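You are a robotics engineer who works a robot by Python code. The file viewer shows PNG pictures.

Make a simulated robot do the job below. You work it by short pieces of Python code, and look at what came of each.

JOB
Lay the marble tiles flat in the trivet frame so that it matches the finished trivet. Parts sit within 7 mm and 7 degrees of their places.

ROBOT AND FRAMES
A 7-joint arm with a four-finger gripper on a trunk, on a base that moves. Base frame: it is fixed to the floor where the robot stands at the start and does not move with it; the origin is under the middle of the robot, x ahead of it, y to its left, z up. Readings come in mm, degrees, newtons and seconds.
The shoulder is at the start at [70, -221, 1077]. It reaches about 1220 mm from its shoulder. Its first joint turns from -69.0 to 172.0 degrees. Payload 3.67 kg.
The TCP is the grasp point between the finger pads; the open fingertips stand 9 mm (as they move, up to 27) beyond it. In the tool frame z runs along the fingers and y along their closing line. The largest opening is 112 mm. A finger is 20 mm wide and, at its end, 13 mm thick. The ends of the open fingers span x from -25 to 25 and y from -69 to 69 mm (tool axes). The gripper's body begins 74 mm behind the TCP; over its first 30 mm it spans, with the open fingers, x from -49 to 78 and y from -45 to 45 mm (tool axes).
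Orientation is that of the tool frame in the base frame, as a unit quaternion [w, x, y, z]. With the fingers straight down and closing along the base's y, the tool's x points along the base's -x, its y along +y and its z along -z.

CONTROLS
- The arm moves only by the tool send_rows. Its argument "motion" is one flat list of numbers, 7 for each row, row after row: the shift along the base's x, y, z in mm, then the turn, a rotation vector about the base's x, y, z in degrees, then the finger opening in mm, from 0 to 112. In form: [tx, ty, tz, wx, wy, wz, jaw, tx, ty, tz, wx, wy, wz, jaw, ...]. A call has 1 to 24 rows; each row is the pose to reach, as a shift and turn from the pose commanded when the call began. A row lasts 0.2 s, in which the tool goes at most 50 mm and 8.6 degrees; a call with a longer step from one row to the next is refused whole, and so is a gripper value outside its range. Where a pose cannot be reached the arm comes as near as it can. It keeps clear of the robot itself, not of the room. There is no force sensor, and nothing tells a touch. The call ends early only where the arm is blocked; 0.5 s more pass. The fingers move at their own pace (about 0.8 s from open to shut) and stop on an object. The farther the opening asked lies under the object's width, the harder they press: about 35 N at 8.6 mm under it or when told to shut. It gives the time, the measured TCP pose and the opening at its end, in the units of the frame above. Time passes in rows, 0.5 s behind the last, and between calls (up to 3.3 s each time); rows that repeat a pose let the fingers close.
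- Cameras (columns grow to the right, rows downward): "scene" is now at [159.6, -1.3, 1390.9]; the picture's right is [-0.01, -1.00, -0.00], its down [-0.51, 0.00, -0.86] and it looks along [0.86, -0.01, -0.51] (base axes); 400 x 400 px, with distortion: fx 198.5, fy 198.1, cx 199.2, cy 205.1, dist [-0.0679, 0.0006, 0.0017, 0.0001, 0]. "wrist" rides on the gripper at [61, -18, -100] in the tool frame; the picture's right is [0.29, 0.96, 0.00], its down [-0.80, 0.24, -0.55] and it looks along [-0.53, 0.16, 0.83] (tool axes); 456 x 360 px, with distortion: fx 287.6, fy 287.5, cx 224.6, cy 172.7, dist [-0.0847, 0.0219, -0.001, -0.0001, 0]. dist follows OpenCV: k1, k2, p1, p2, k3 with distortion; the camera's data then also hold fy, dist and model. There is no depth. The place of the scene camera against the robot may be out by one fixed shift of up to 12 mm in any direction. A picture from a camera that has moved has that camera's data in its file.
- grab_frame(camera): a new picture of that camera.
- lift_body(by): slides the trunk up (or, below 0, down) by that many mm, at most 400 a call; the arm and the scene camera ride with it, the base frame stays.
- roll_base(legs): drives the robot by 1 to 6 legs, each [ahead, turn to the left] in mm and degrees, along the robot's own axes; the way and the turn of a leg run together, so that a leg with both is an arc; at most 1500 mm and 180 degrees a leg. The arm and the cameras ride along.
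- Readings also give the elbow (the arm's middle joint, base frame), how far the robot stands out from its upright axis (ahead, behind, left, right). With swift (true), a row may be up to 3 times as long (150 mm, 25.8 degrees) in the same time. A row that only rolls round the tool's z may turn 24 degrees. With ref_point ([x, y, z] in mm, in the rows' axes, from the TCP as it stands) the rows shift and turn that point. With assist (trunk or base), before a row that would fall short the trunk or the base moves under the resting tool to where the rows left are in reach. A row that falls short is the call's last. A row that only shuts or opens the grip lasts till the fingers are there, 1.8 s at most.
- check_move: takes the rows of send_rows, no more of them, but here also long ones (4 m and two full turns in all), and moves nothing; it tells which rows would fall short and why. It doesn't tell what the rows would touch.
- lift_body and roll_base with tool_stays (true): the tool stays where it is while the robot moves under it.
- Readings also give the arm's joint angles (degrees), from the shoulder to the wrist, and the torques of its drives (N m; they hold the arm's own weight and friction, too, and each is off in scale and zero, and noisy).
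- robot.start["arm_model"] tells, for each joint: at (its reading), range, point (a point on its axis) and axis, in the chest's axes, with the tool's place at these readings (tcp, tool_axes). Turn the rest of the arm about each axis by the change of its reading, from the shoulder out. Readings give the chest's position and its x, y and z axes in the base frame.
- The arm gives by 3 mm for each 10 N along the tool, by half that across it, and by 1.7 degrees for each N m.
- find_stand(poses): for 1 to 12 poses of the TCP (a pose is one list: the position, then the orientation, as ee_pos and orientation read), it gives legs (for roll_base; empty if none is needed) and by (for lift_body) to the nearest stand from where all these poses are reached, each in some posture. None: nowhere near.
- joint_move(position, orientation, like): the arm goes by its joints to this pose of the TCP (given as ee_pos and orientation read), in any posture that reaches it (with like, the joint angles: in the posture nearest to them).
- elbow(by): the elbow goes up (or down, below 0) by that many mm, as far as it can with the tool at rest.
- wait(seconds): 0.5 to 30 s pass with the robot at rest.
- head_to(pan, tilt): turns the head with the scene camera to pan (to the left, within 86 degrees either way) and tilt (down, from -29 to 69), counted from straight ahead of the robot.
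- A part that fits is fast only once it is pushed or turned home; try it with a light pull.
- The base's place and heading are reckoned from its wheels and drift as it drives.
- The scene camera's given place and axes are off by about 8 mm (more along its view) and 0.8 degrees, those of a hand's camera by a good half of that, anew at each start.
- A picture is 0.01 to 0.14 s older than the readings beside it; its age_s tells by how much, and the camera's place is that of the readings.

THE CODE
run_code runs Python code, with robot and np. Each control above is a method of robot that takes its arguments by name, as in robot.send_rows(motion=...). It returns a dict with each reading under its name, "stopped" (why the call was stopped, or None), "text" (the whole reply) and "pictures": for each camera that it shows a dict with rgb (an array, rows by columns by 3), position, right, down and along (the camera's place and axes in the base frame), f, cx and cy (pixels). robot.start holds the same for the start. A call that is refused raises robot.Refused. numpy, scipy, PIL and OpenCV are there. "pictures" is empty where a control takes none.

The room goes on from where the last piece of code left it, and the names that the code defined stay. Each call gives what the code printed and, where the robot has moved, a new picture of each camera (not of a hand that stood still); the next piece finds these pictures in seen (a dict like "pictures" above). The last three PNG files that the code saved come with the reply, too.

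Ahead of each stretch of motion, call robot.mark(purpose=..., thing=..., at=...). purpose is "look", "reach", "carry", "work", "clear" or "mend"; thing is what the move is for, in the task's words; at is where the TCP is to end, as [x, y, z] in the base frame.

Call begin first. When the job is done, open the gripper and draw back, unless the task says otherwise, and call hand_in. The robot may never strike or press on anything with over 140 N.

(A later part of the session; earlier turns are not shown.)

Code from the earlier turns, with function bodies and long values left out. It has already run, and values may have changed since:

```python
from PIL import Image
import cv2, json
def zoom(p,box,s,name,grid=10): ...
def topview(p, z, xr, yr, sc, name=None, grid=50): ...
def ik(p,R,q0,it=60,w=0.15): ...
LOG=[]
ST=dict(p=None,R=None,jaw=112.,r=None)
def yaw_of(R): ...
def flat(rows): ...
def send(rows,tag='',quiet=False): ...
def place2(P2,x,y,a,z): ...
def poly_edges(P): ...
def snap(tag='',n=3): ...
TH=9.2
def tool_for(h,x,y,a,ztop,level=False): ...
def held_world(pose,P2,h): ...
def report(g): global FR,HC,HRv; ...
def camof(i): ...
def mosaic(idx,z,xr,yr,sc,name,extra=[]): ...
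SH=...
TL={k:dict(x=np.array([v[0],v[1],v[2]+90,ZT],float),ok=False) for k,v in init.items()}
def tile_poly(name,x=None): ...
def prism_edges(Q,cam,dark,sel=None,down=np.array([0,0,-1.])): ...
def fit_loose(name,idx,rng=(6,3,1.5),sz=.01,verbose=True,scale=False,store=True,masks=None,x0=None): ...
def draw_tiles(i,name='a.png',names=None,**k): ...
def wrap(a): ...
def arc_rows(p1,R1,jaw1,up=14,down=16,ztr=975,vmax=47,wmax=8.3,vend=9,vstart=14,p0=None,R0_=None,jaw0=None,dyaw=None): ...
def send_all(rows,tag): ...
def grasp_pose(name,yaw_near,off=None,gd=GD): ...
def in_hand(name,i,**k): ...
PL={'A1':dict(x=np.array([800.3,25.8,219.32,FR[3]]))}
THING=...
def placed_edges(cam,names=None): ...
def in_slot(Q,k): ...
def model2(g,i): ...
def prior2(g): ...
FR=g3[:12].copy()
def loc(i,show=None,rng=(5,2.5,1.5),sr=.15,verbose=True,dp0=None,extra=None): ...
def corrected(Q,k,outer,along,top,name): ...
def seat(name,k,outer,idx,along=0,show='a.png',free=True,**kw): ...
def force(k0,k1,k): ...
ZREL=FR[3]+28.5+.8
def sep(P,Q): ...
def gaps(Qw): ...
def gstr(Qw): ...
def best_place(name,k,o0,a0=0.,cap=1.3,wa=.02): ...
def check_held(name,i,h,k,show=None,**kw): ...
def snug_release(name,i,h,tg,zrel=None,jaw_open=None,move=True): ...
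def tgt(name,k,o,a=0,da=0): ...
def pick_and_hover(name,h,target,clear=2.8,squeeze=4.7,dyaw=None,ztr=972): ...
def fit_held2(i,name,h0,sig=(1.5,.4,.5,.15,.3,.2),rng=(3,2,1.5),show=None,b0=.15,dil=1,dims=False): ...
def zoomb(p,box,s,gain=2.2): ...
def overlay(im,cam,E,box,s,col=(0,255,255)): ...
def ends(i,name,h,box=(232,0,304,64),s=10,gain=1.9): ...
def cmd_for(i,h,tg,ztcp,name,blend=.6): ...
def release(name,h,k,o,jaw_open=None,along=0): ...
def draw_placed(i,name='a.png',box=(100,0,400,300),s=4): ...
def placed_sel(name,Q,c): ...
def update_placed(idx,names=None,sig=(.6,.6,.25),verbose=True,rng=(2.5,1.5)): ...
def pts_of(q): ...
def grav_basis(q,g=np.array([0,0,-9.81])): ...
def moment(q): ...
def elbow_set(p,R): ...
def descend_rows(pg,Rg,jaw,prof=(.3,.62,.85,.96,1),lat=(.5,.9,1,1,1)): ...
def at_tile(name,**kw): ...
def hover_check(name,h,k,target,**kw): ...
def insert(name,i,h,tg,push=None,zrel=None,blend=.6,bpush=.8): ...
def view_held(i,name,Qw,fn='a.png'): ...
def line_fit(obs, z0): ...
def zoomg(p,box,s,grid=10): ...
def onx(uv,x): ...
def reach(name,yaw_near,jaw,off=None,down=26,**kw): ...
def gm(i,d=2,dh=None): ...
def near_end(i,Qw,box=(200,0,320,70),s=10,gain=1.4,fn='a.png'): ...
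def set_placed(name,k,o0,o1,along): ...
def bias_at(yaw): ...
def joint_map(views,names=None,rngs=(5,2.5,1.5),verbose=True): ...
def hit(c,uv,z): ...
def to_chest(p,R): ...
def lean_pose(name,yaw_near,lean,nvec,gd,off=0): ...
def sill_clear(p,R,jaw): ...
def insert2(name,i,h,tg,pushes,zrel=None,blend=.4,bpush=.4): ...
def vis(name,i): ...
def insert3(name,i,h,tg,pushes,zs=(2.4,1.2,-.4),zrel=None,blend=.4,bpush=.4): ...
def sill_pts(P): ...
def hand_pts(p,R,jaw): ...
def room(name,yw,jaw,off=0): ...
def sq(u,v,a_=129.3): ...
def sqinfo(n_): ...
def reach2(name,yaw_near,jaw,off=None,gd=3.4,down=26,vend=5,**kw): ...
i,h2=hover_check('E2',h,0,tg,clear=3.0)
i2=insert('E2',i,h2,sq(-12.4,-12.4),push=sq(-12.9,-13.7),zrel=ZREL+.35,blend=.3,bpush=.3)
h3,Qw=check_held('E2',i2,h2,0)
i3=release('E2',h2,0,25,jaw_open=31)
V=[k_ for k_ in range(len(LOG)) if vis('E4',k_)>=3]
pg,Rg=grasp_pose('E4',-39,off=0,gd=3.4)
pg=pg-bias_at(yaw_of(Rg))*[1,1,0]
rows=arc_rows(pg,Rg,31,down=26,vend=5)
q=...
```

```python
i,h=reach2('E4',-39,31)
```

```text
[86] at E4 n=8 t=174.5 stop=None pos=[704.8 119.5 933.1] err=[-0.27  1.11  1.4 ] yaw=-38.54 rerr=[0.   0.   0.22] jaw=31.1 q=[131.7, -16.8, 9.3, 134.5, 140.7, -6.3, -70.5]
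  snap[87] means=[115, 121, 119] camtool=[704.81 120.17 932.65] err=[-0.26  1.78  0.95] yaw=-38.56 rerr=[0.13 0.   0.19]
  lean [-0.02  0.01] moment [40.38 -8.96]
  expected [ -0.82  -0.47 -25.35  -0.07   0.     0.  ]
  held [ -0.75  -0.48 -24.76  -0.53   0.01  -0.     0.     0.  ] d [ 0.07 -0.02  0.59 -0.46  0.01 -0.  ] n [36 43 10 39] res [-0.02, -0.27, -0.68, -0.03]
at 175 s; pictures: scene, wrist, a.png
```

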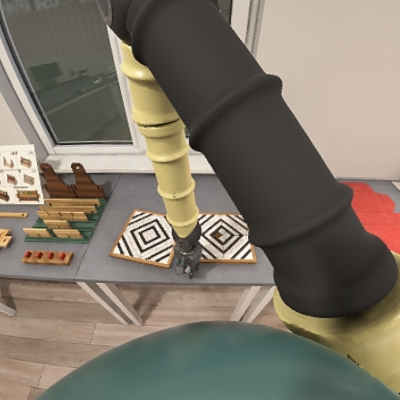

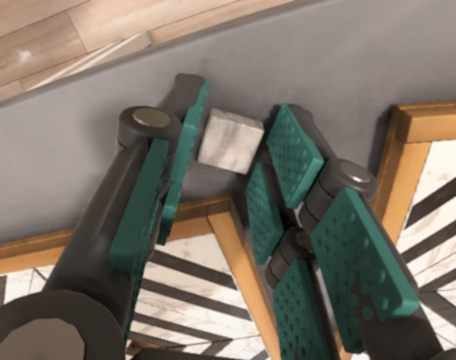

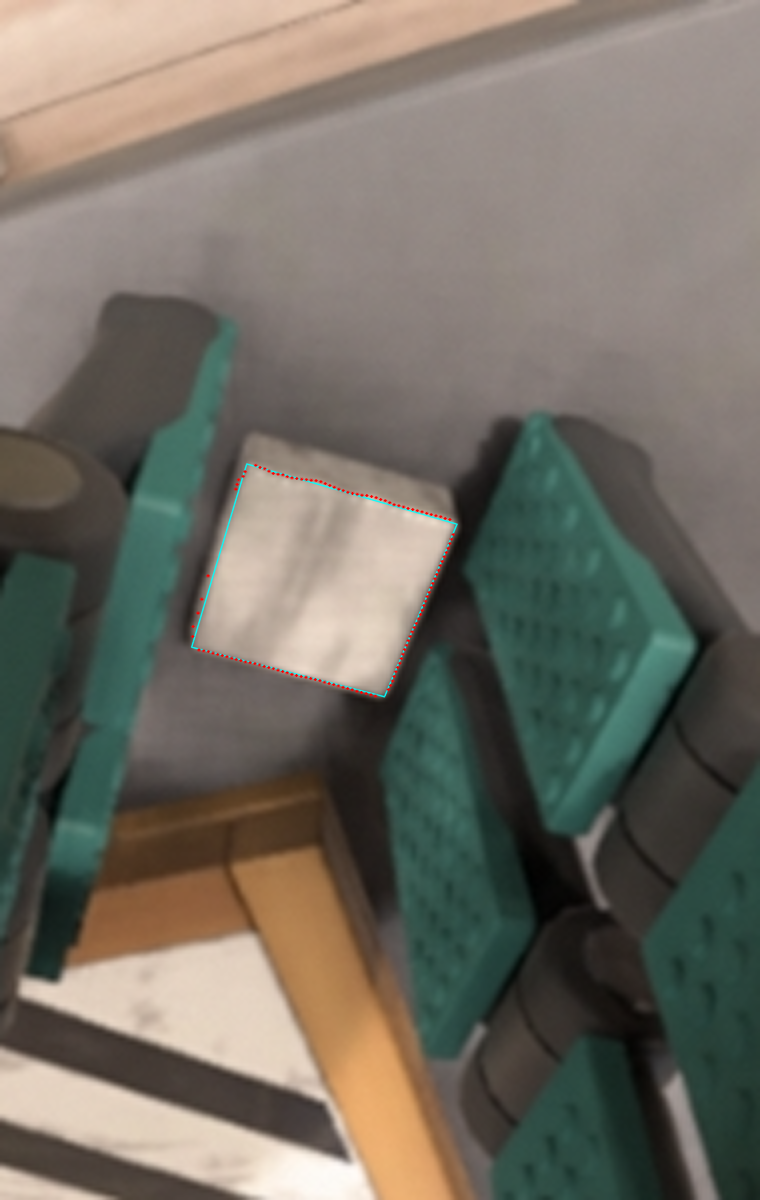

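```python
h=np.array([-0.8,0.25,-23.4,0,0,0]); name='E4'
tg=sq(-11.9,13.25)
jaw=round(23.6-4.7,1); pt,Rt=tool_for(h,*tg,FR[3]+TH+3.0); pt=pt-np.array([-1.1,.9,1.0])
pa,Ra_=ST['p']-[0,0,1.3],ST['R']
rows=[(pa,Ra_,31),(pa,Ra_,jaw)]+arc_rows(pt,Rt,jaw,up=26,down=10,ztr=972,vstart=9,vend=4,jaw0=jaw,p0=pa)
t=robot.check_move(motion=flat(rows))['text']; assert t.startswith('every row'),t
robot.mark(purpose="carry",thing=THING['E'],at=[float(v) for v in pt-[0,0,6]])
r=send_all(rows,'over slot E4'); i=snap('over slot E4'); LOG[i]['held']=(SH['E'],h); LOG[i]['name']='E4'; TL['E4']['gone']=True
pose=loc(i); h2=fit_held2(i,'E4',h); LOG[i]['held']=(SH['E'],h2); update_placed([i],['E1','E2','E3','D1','D3'])
Qw=held_world(pose,SH['E'],h2); print(in_slot(Qw,0).round(2).tolist(),gstr(Qw)); view_held(i,'E4',Qw)
```

```text
[87] over slot E4 n=11 t=177.4 stop=None pos=[850.5 -12.3 951.9] err=[1.03 0.08 0.93] yaw=-50.57 rerr=[-0.1   0.05  0.13] jaw=24.0 q=[131.1, 9.2, 1.2, 123.6, 135.4, 10.0, -78.4]
  snap[88] means=[121, 124, 116] camtool=[849.29 -10.47 952.2 ] err=[-0.18  1.9   1.24] yaw=-50.63 rerr=[-0.02  0.01  0.07]
  loc[88] dp=[-0.29 -1.39 -0.92 -0.15  0.   -0.07  0.33] n=765 med=0.034 sd=[0.09 0.12 0.07 0.05] true-cmd=[-0.47  0.51  0.32] rot-cmd=[-0.17  0.01 -0.  ]
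  held [ -0.55   0.21 -23.46   0.    -0.03   0.01   0.     0.  ] d [ 0.25 -0.04 -0.06  0.   -0.03  0.01] n [27 39  0 10] res [0.01, 0.07, 0.3]
  E2 k0 outer -0.33 -23.93 along -1.03 moved [-0.01 -0.22  0.26] n [[0, 9, 8]]
  E3 k0 outer 27.23 3.63 along 24.99 moved [0.16 0.12 0.48] n [[14, 0, 0, 17]]
  D1 k2 outer 38.53 38.26 along -0.15 moved [ 0.3  -0.08 -0.05] n [[0, 4, 2]]
  D3 k1 outer 38.57 38.82 along 0.25 moved [-0.07 -0.67 -0.07] n [[2, 0, 6, 5]]
[[0.4, 25.29, 11.46], [-23.2, 25.29, 11.42], [-23.2, 1.69, 11.47], [0.4, 1.69, 11.51]] {'D1': 3.3, 'D3': 1.5, 'E1': 4.3, 'E3': 2.86, 'E2': 2.47}
at 177 s; pictures: scene, wrist, a.png
```

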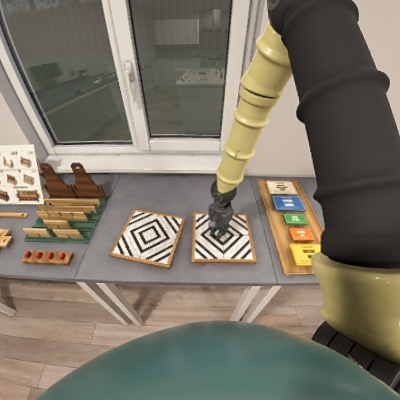

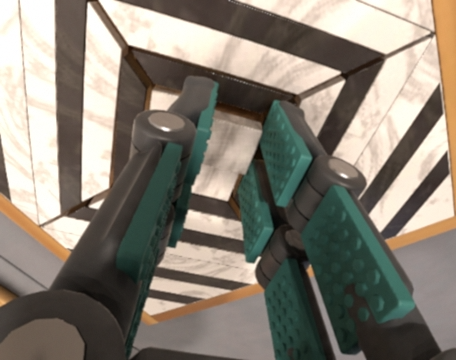

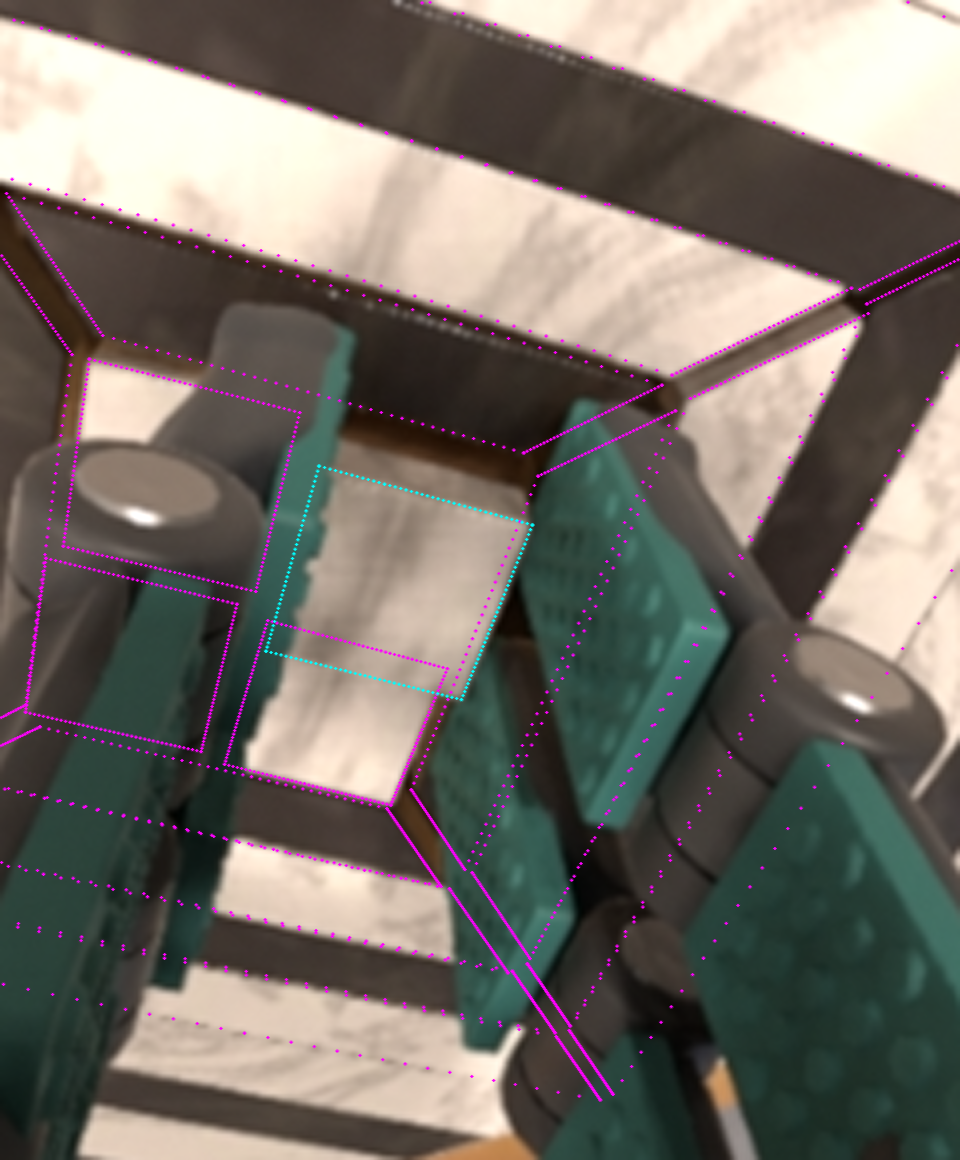

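```python
i2=insert('E4',i,h2,sq(-11.9,13.2),zrel=ZREL+.2,blend=.3,bpush=.3)
h3,Qw=check_held('E4',i2,h2,0); view_held(i2,'E4',Qw); print(ST['r']['joint torques'],LOG[i]['r']['joint torques'])
```

```text
insert [[-0.5, 0.08, -0.58], [-0.5, 0.08, -2.58], [-0.5, 0.08, -5.53]]
[88] in E4 n=3 t=178.4 stop=None pos=[850.  -10.2 946.5] err=[1.03 2.1  1.07] yaw=-50.57 rerr=[-0.1   0.05  0.13] jaw=24.0 q=[130.5, 8.8, 1.1, 123.4, 135.2, 9.5, -78.0]
  snap[89] means=[125, 119, 117] camtool=[848.63 -10.39 946.41] err=[-0.33  1.91  0.98] yaw=-50.58 rerr=[-0.11  0.06  0.12]
  loc[89] dp=[-0.06 -1.29  0.28 -0.08 -0.06 -0.12  0.33] n=747 med=0.034 sd=[0.11 0.12 0.09 0.06] true-cmd=[-0.39  0.62  1.26] rot-cmd=[-0.19 -0.   -0.  ]
  held [ -0.58   0.19 -23.51   0.    -0.06   0.01   0.     0.  ] d [-0.03 -0.02 -0.05 -0.   -0.03  0.01] n [27 39  0 14] res [0.02, 0.08, 0.14]
[[0.03, 25.1, 6.81], [-23.57, 25.1, 6.78], [-23.57, 1.5, 6.83], [0.03, 1.5, 6.87]] {'D1': 2.93, 'D3': 1.7, 'E1': 4.12, 'E3': 3.23, 'E2': 2.28} tcp z 946.7
[37.91, -4.65, 2.11, -4.37, 0.14, -0.16, -0.1] [37.16, -4.25, 2.53, -4.96, -0.1, -0.12, 0.01]
at 178 s; pictures: scene, wrist, a.png
```

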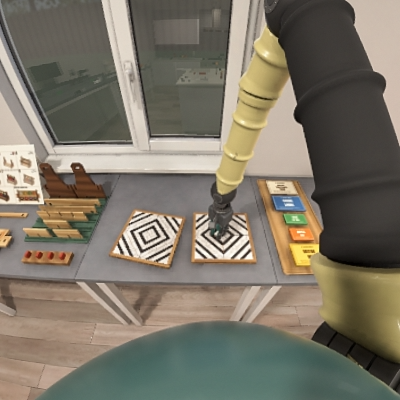

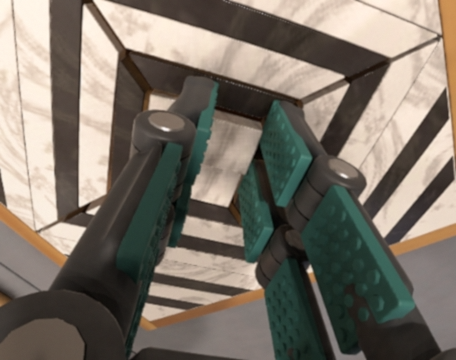

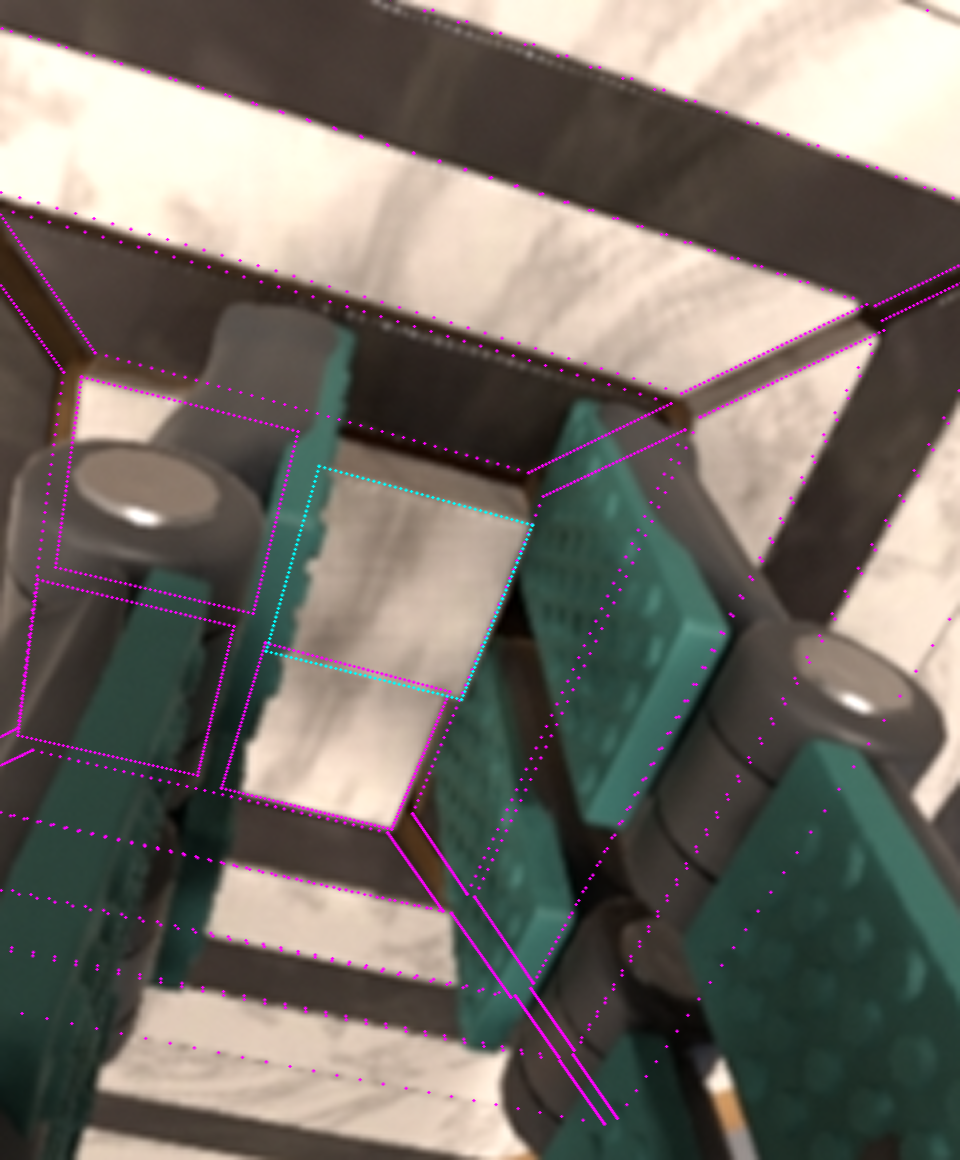

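```python
pa,Ra_=ST['p'].copy(),ST['R']; bx=Ra_[:,0]
cE=held_world(LOG[i2]['true'],SH['E'],h2); xE=np.array([*cE.mean(0)[:2],129.3,FR[3]]); PL['E4']=dict(x=xE,k=0,Q=place2(SH['E'],*xE))
path=[(0,0,31),(0,12,31),(4,40,60),(16,76,90),(32,108,112),(46,130,112),(52,138,112)]
rows=[(pa+bx*a_+[0,0,z_],Ra_,j_) for a_,z_,j_ in path]
t=robot.check_move(motion=flat(rows))['text']; print(t); assert t.startswith('every row')
robot.mark(purpose="clear",thing=THING['E'],at=[float(v) for v in rows[-1][0]])
r=send(rows,'clear'); iF=snap('final',n=5)
Image.fromarray(cv2.resize(np.mean([p_['rgb'] for p_ in LOG[iF]['alts']],0).astype(np.uint8),None,fx=2.5,fy=2.5,interpolation=cv2.INTER_CUBIC)).save('a.png')
```

```text
every row is in reach
[89] clear n=7 t=180.5 stop=None pos=[ 816.6   28.8 1084.4] err=[0.57 0.86 0.97] yaw=-50.57 rerr=[-0.1   0.05  0.13] jaw=112.1 q=[146.7, 11.9, 8.3, 130.0, 139.3, 22.7, -77.4]
  snap[90] means=[122, 121, 131, 124, 127] camtool=[ 815.83   30.5  1083.55] err=[-0.2   2.56  0.12] yaw=-50.54 rerr=[-0.03 -0.04  0.16]
at 181 s; pictures: scene, wrist, a.png
```

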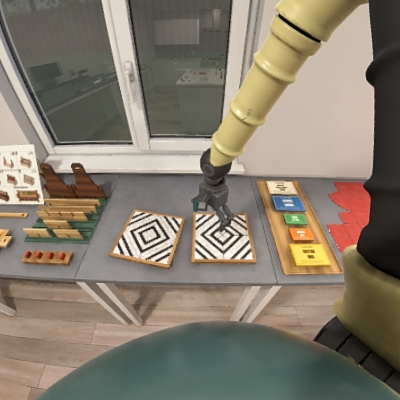

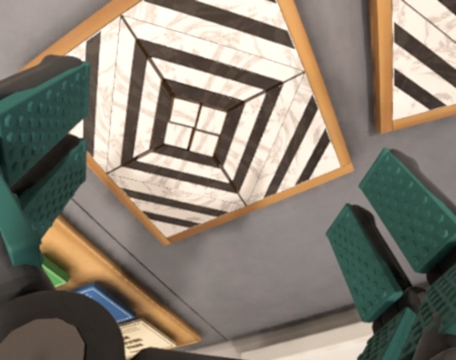

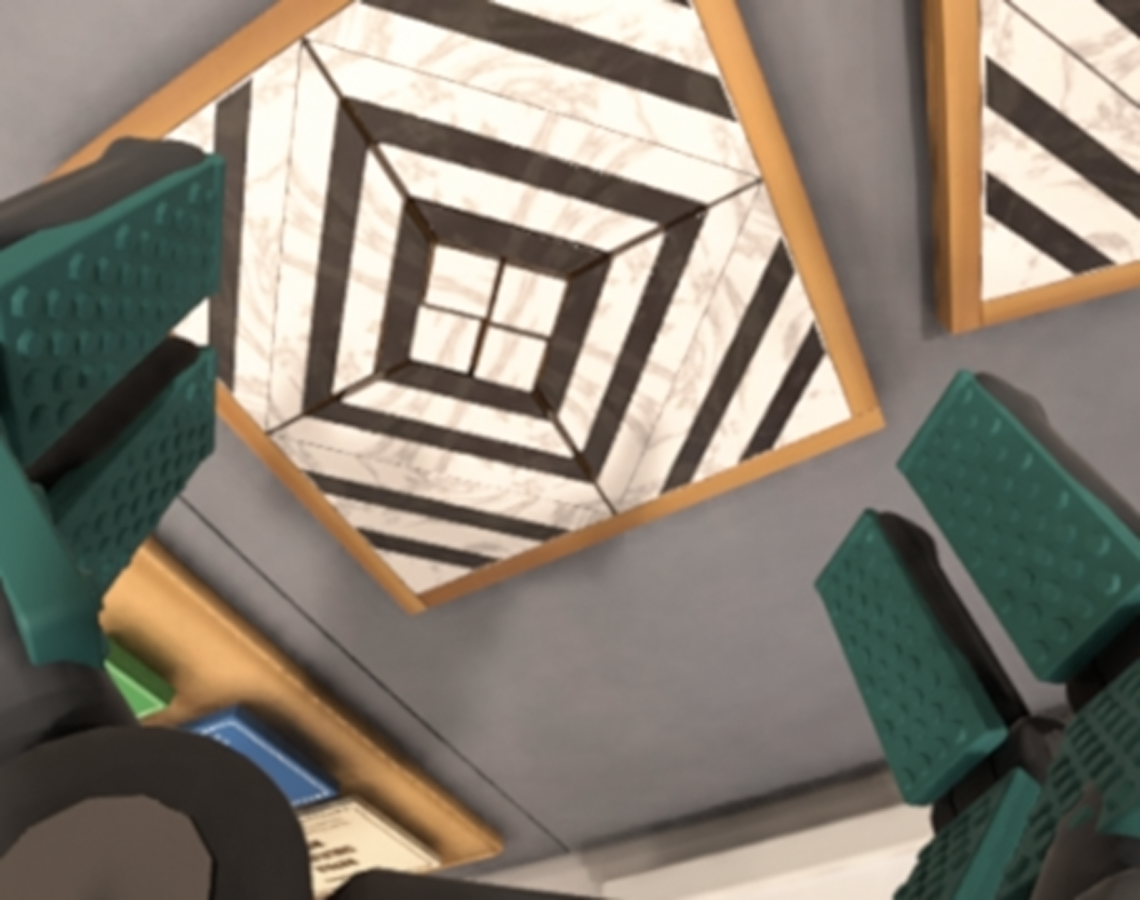

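```python
loc(iF); update_placed([iF],verbose=False,sig=(1,1,.4))
nom=dict(A=80.2,B=65.2,C=52.4,D=37.0)
for n_,t_ in sorted(PL.items()):
    x_=t_['x']
    if n_[0]=='E':
        c_=in_slot(t_['Q'],0)[:,:2].mean(0); d_=np.linalg.norm(c_-np.sign(c_)*12.3); a_=(x_[2]-FR[2]+45)%90-45
    else:
        sx,sy,sa=tgt(n_,t_['k'],nom[n_[0]]); d_=np.hypot(x_[0]-sx,x_[1]-sy); a_=wrap(x_[2]-sa)
    print(n_,'off %.1f mm  %.1f deg'%(d_,a_))
c=dict(camof(iF)); c['rgb']=np.mean([p_['rgb'] for p_ in LOG[iF]['alts']],0).astype(np.uint8)
A_=topview(c,FR[3],(706,986),(-170,110),2.6); B_=topview(camof(0),FR[3],(720,1000),(110,390),2.6)
Image.fromarray(np.hstack([B_,A_])).save('a.png')
box=(90,0,330,230); im=zoomb(LOG[iF]['alts'],box,5,1.0); overlay(im,camof(iF),np.concatenate([poly_edges(t_['Q']) for t_ in PL.values()]),box,5,(255,0,255)); Image.fromarray(im).save('b.png')
ps=robot.grab_frame(camera='scene')['pictures']['scene']; zoom(ps,(90,160,330,300),5,'c.png',grid=0)
```

```text
  loc[90] dp=[-0.84 -1.04  1.18 -0.18 -0.04 -0.18  0.33] n=1055 med=0.037 sd=[0.24 0.19 0.12 0.04] true-cmd=[-1.03  1.52  1.3 ] rot-cmd=[-0.2  -0.08 -0.02]
A1 off 0.0 mm  0.0 deg
A2 off 0.3 mm  0.0 deg
A3 off 0.3 mm  0.0 deg
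A4 off 0.3 mm  -0.0 deg
B1 off 1.1 mm  0.4 deg
B2 off 0.7 mm  0.0 deg
B3 off 1.2 mm  -0.1 deg
B4 off 1.2 mm  0.2 deg
C1 off 2.0 mm  0.1 deg
C2 off 2.0 mm  -0.0 deg
C3 off 2.1 mm  -0.0 deg
C4 off 2.0 mm  0.1 deg
D1 off 1.2 mm  -0.2 deg
D2 off 1.0 mm  0.3 deg
D3 off 1.7 mm  -0.2 deg
D4 off 1.6 mm  -0.5 deg
E1 off 2.5 mm  0.7 deg
E2 off 0.6 mm  1.0 deg
E3 off 2.9 mm  -0.5 deg
E4 off 1.4 mm  0.3 deg
at 181 s; pictures: a.png, b.png, c.png
```

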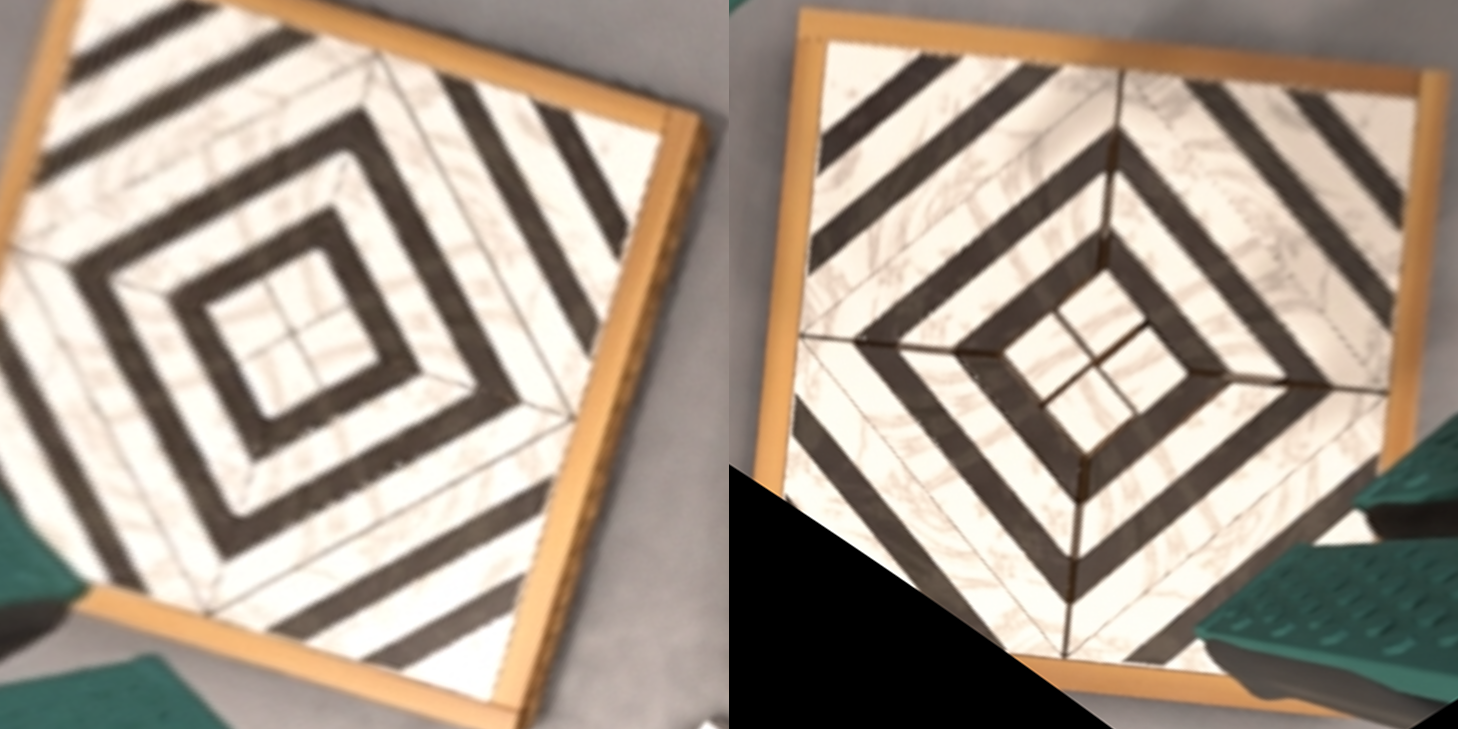

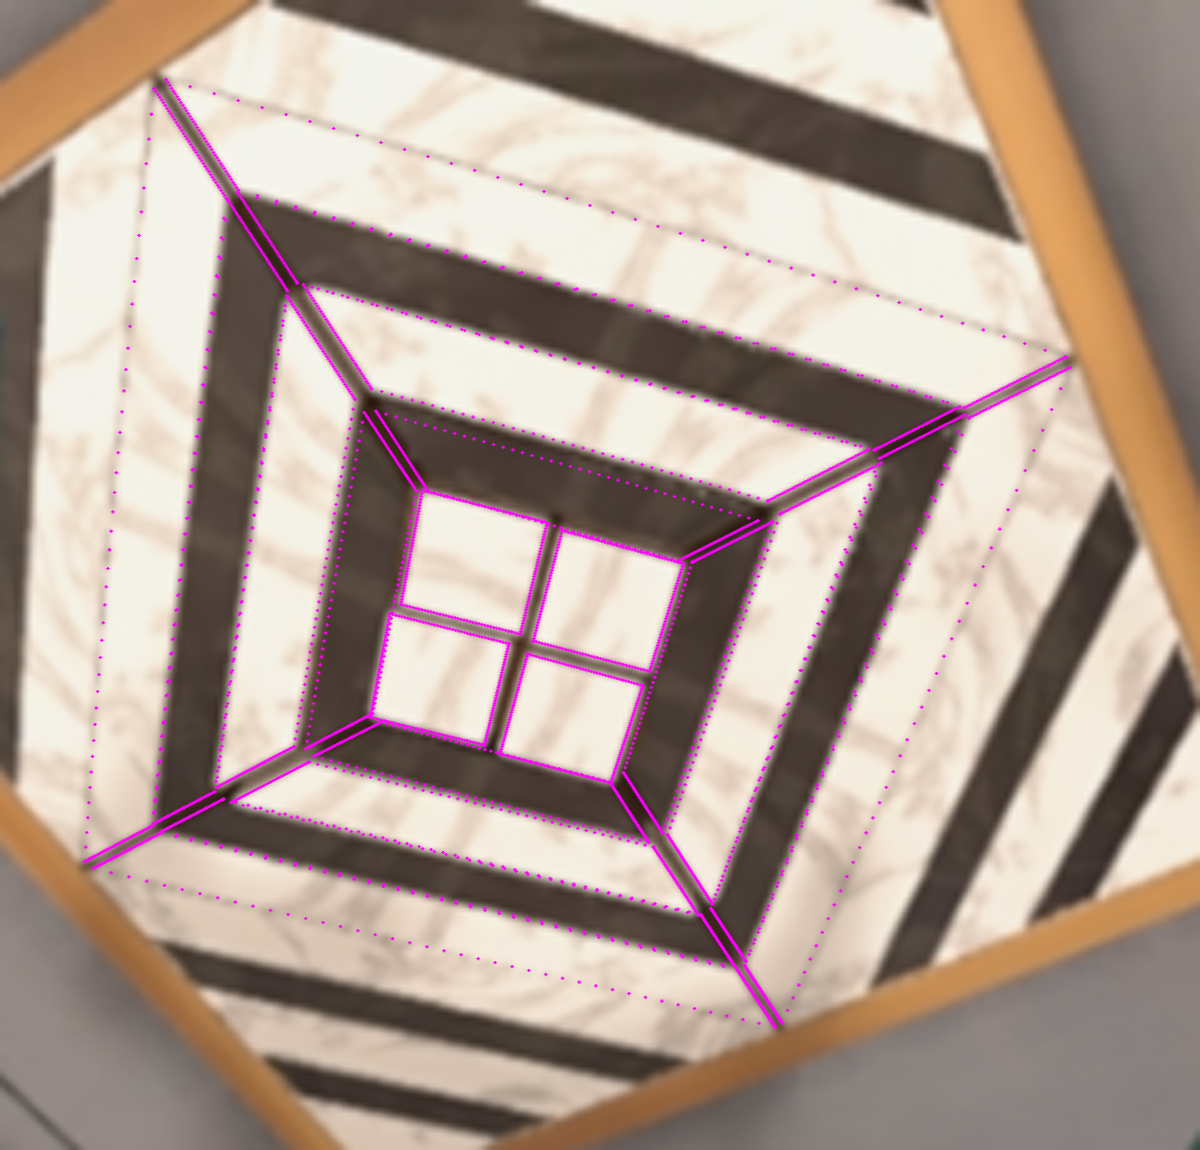

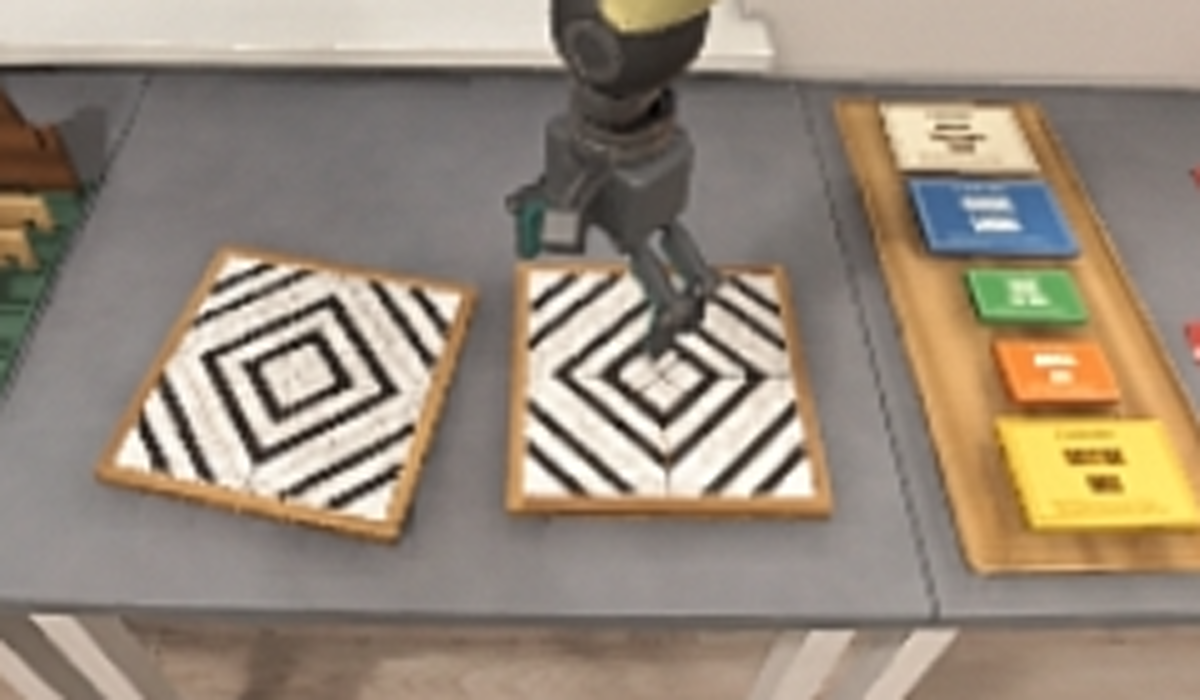

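Request:
hand_in()

```text
Handed in.
```

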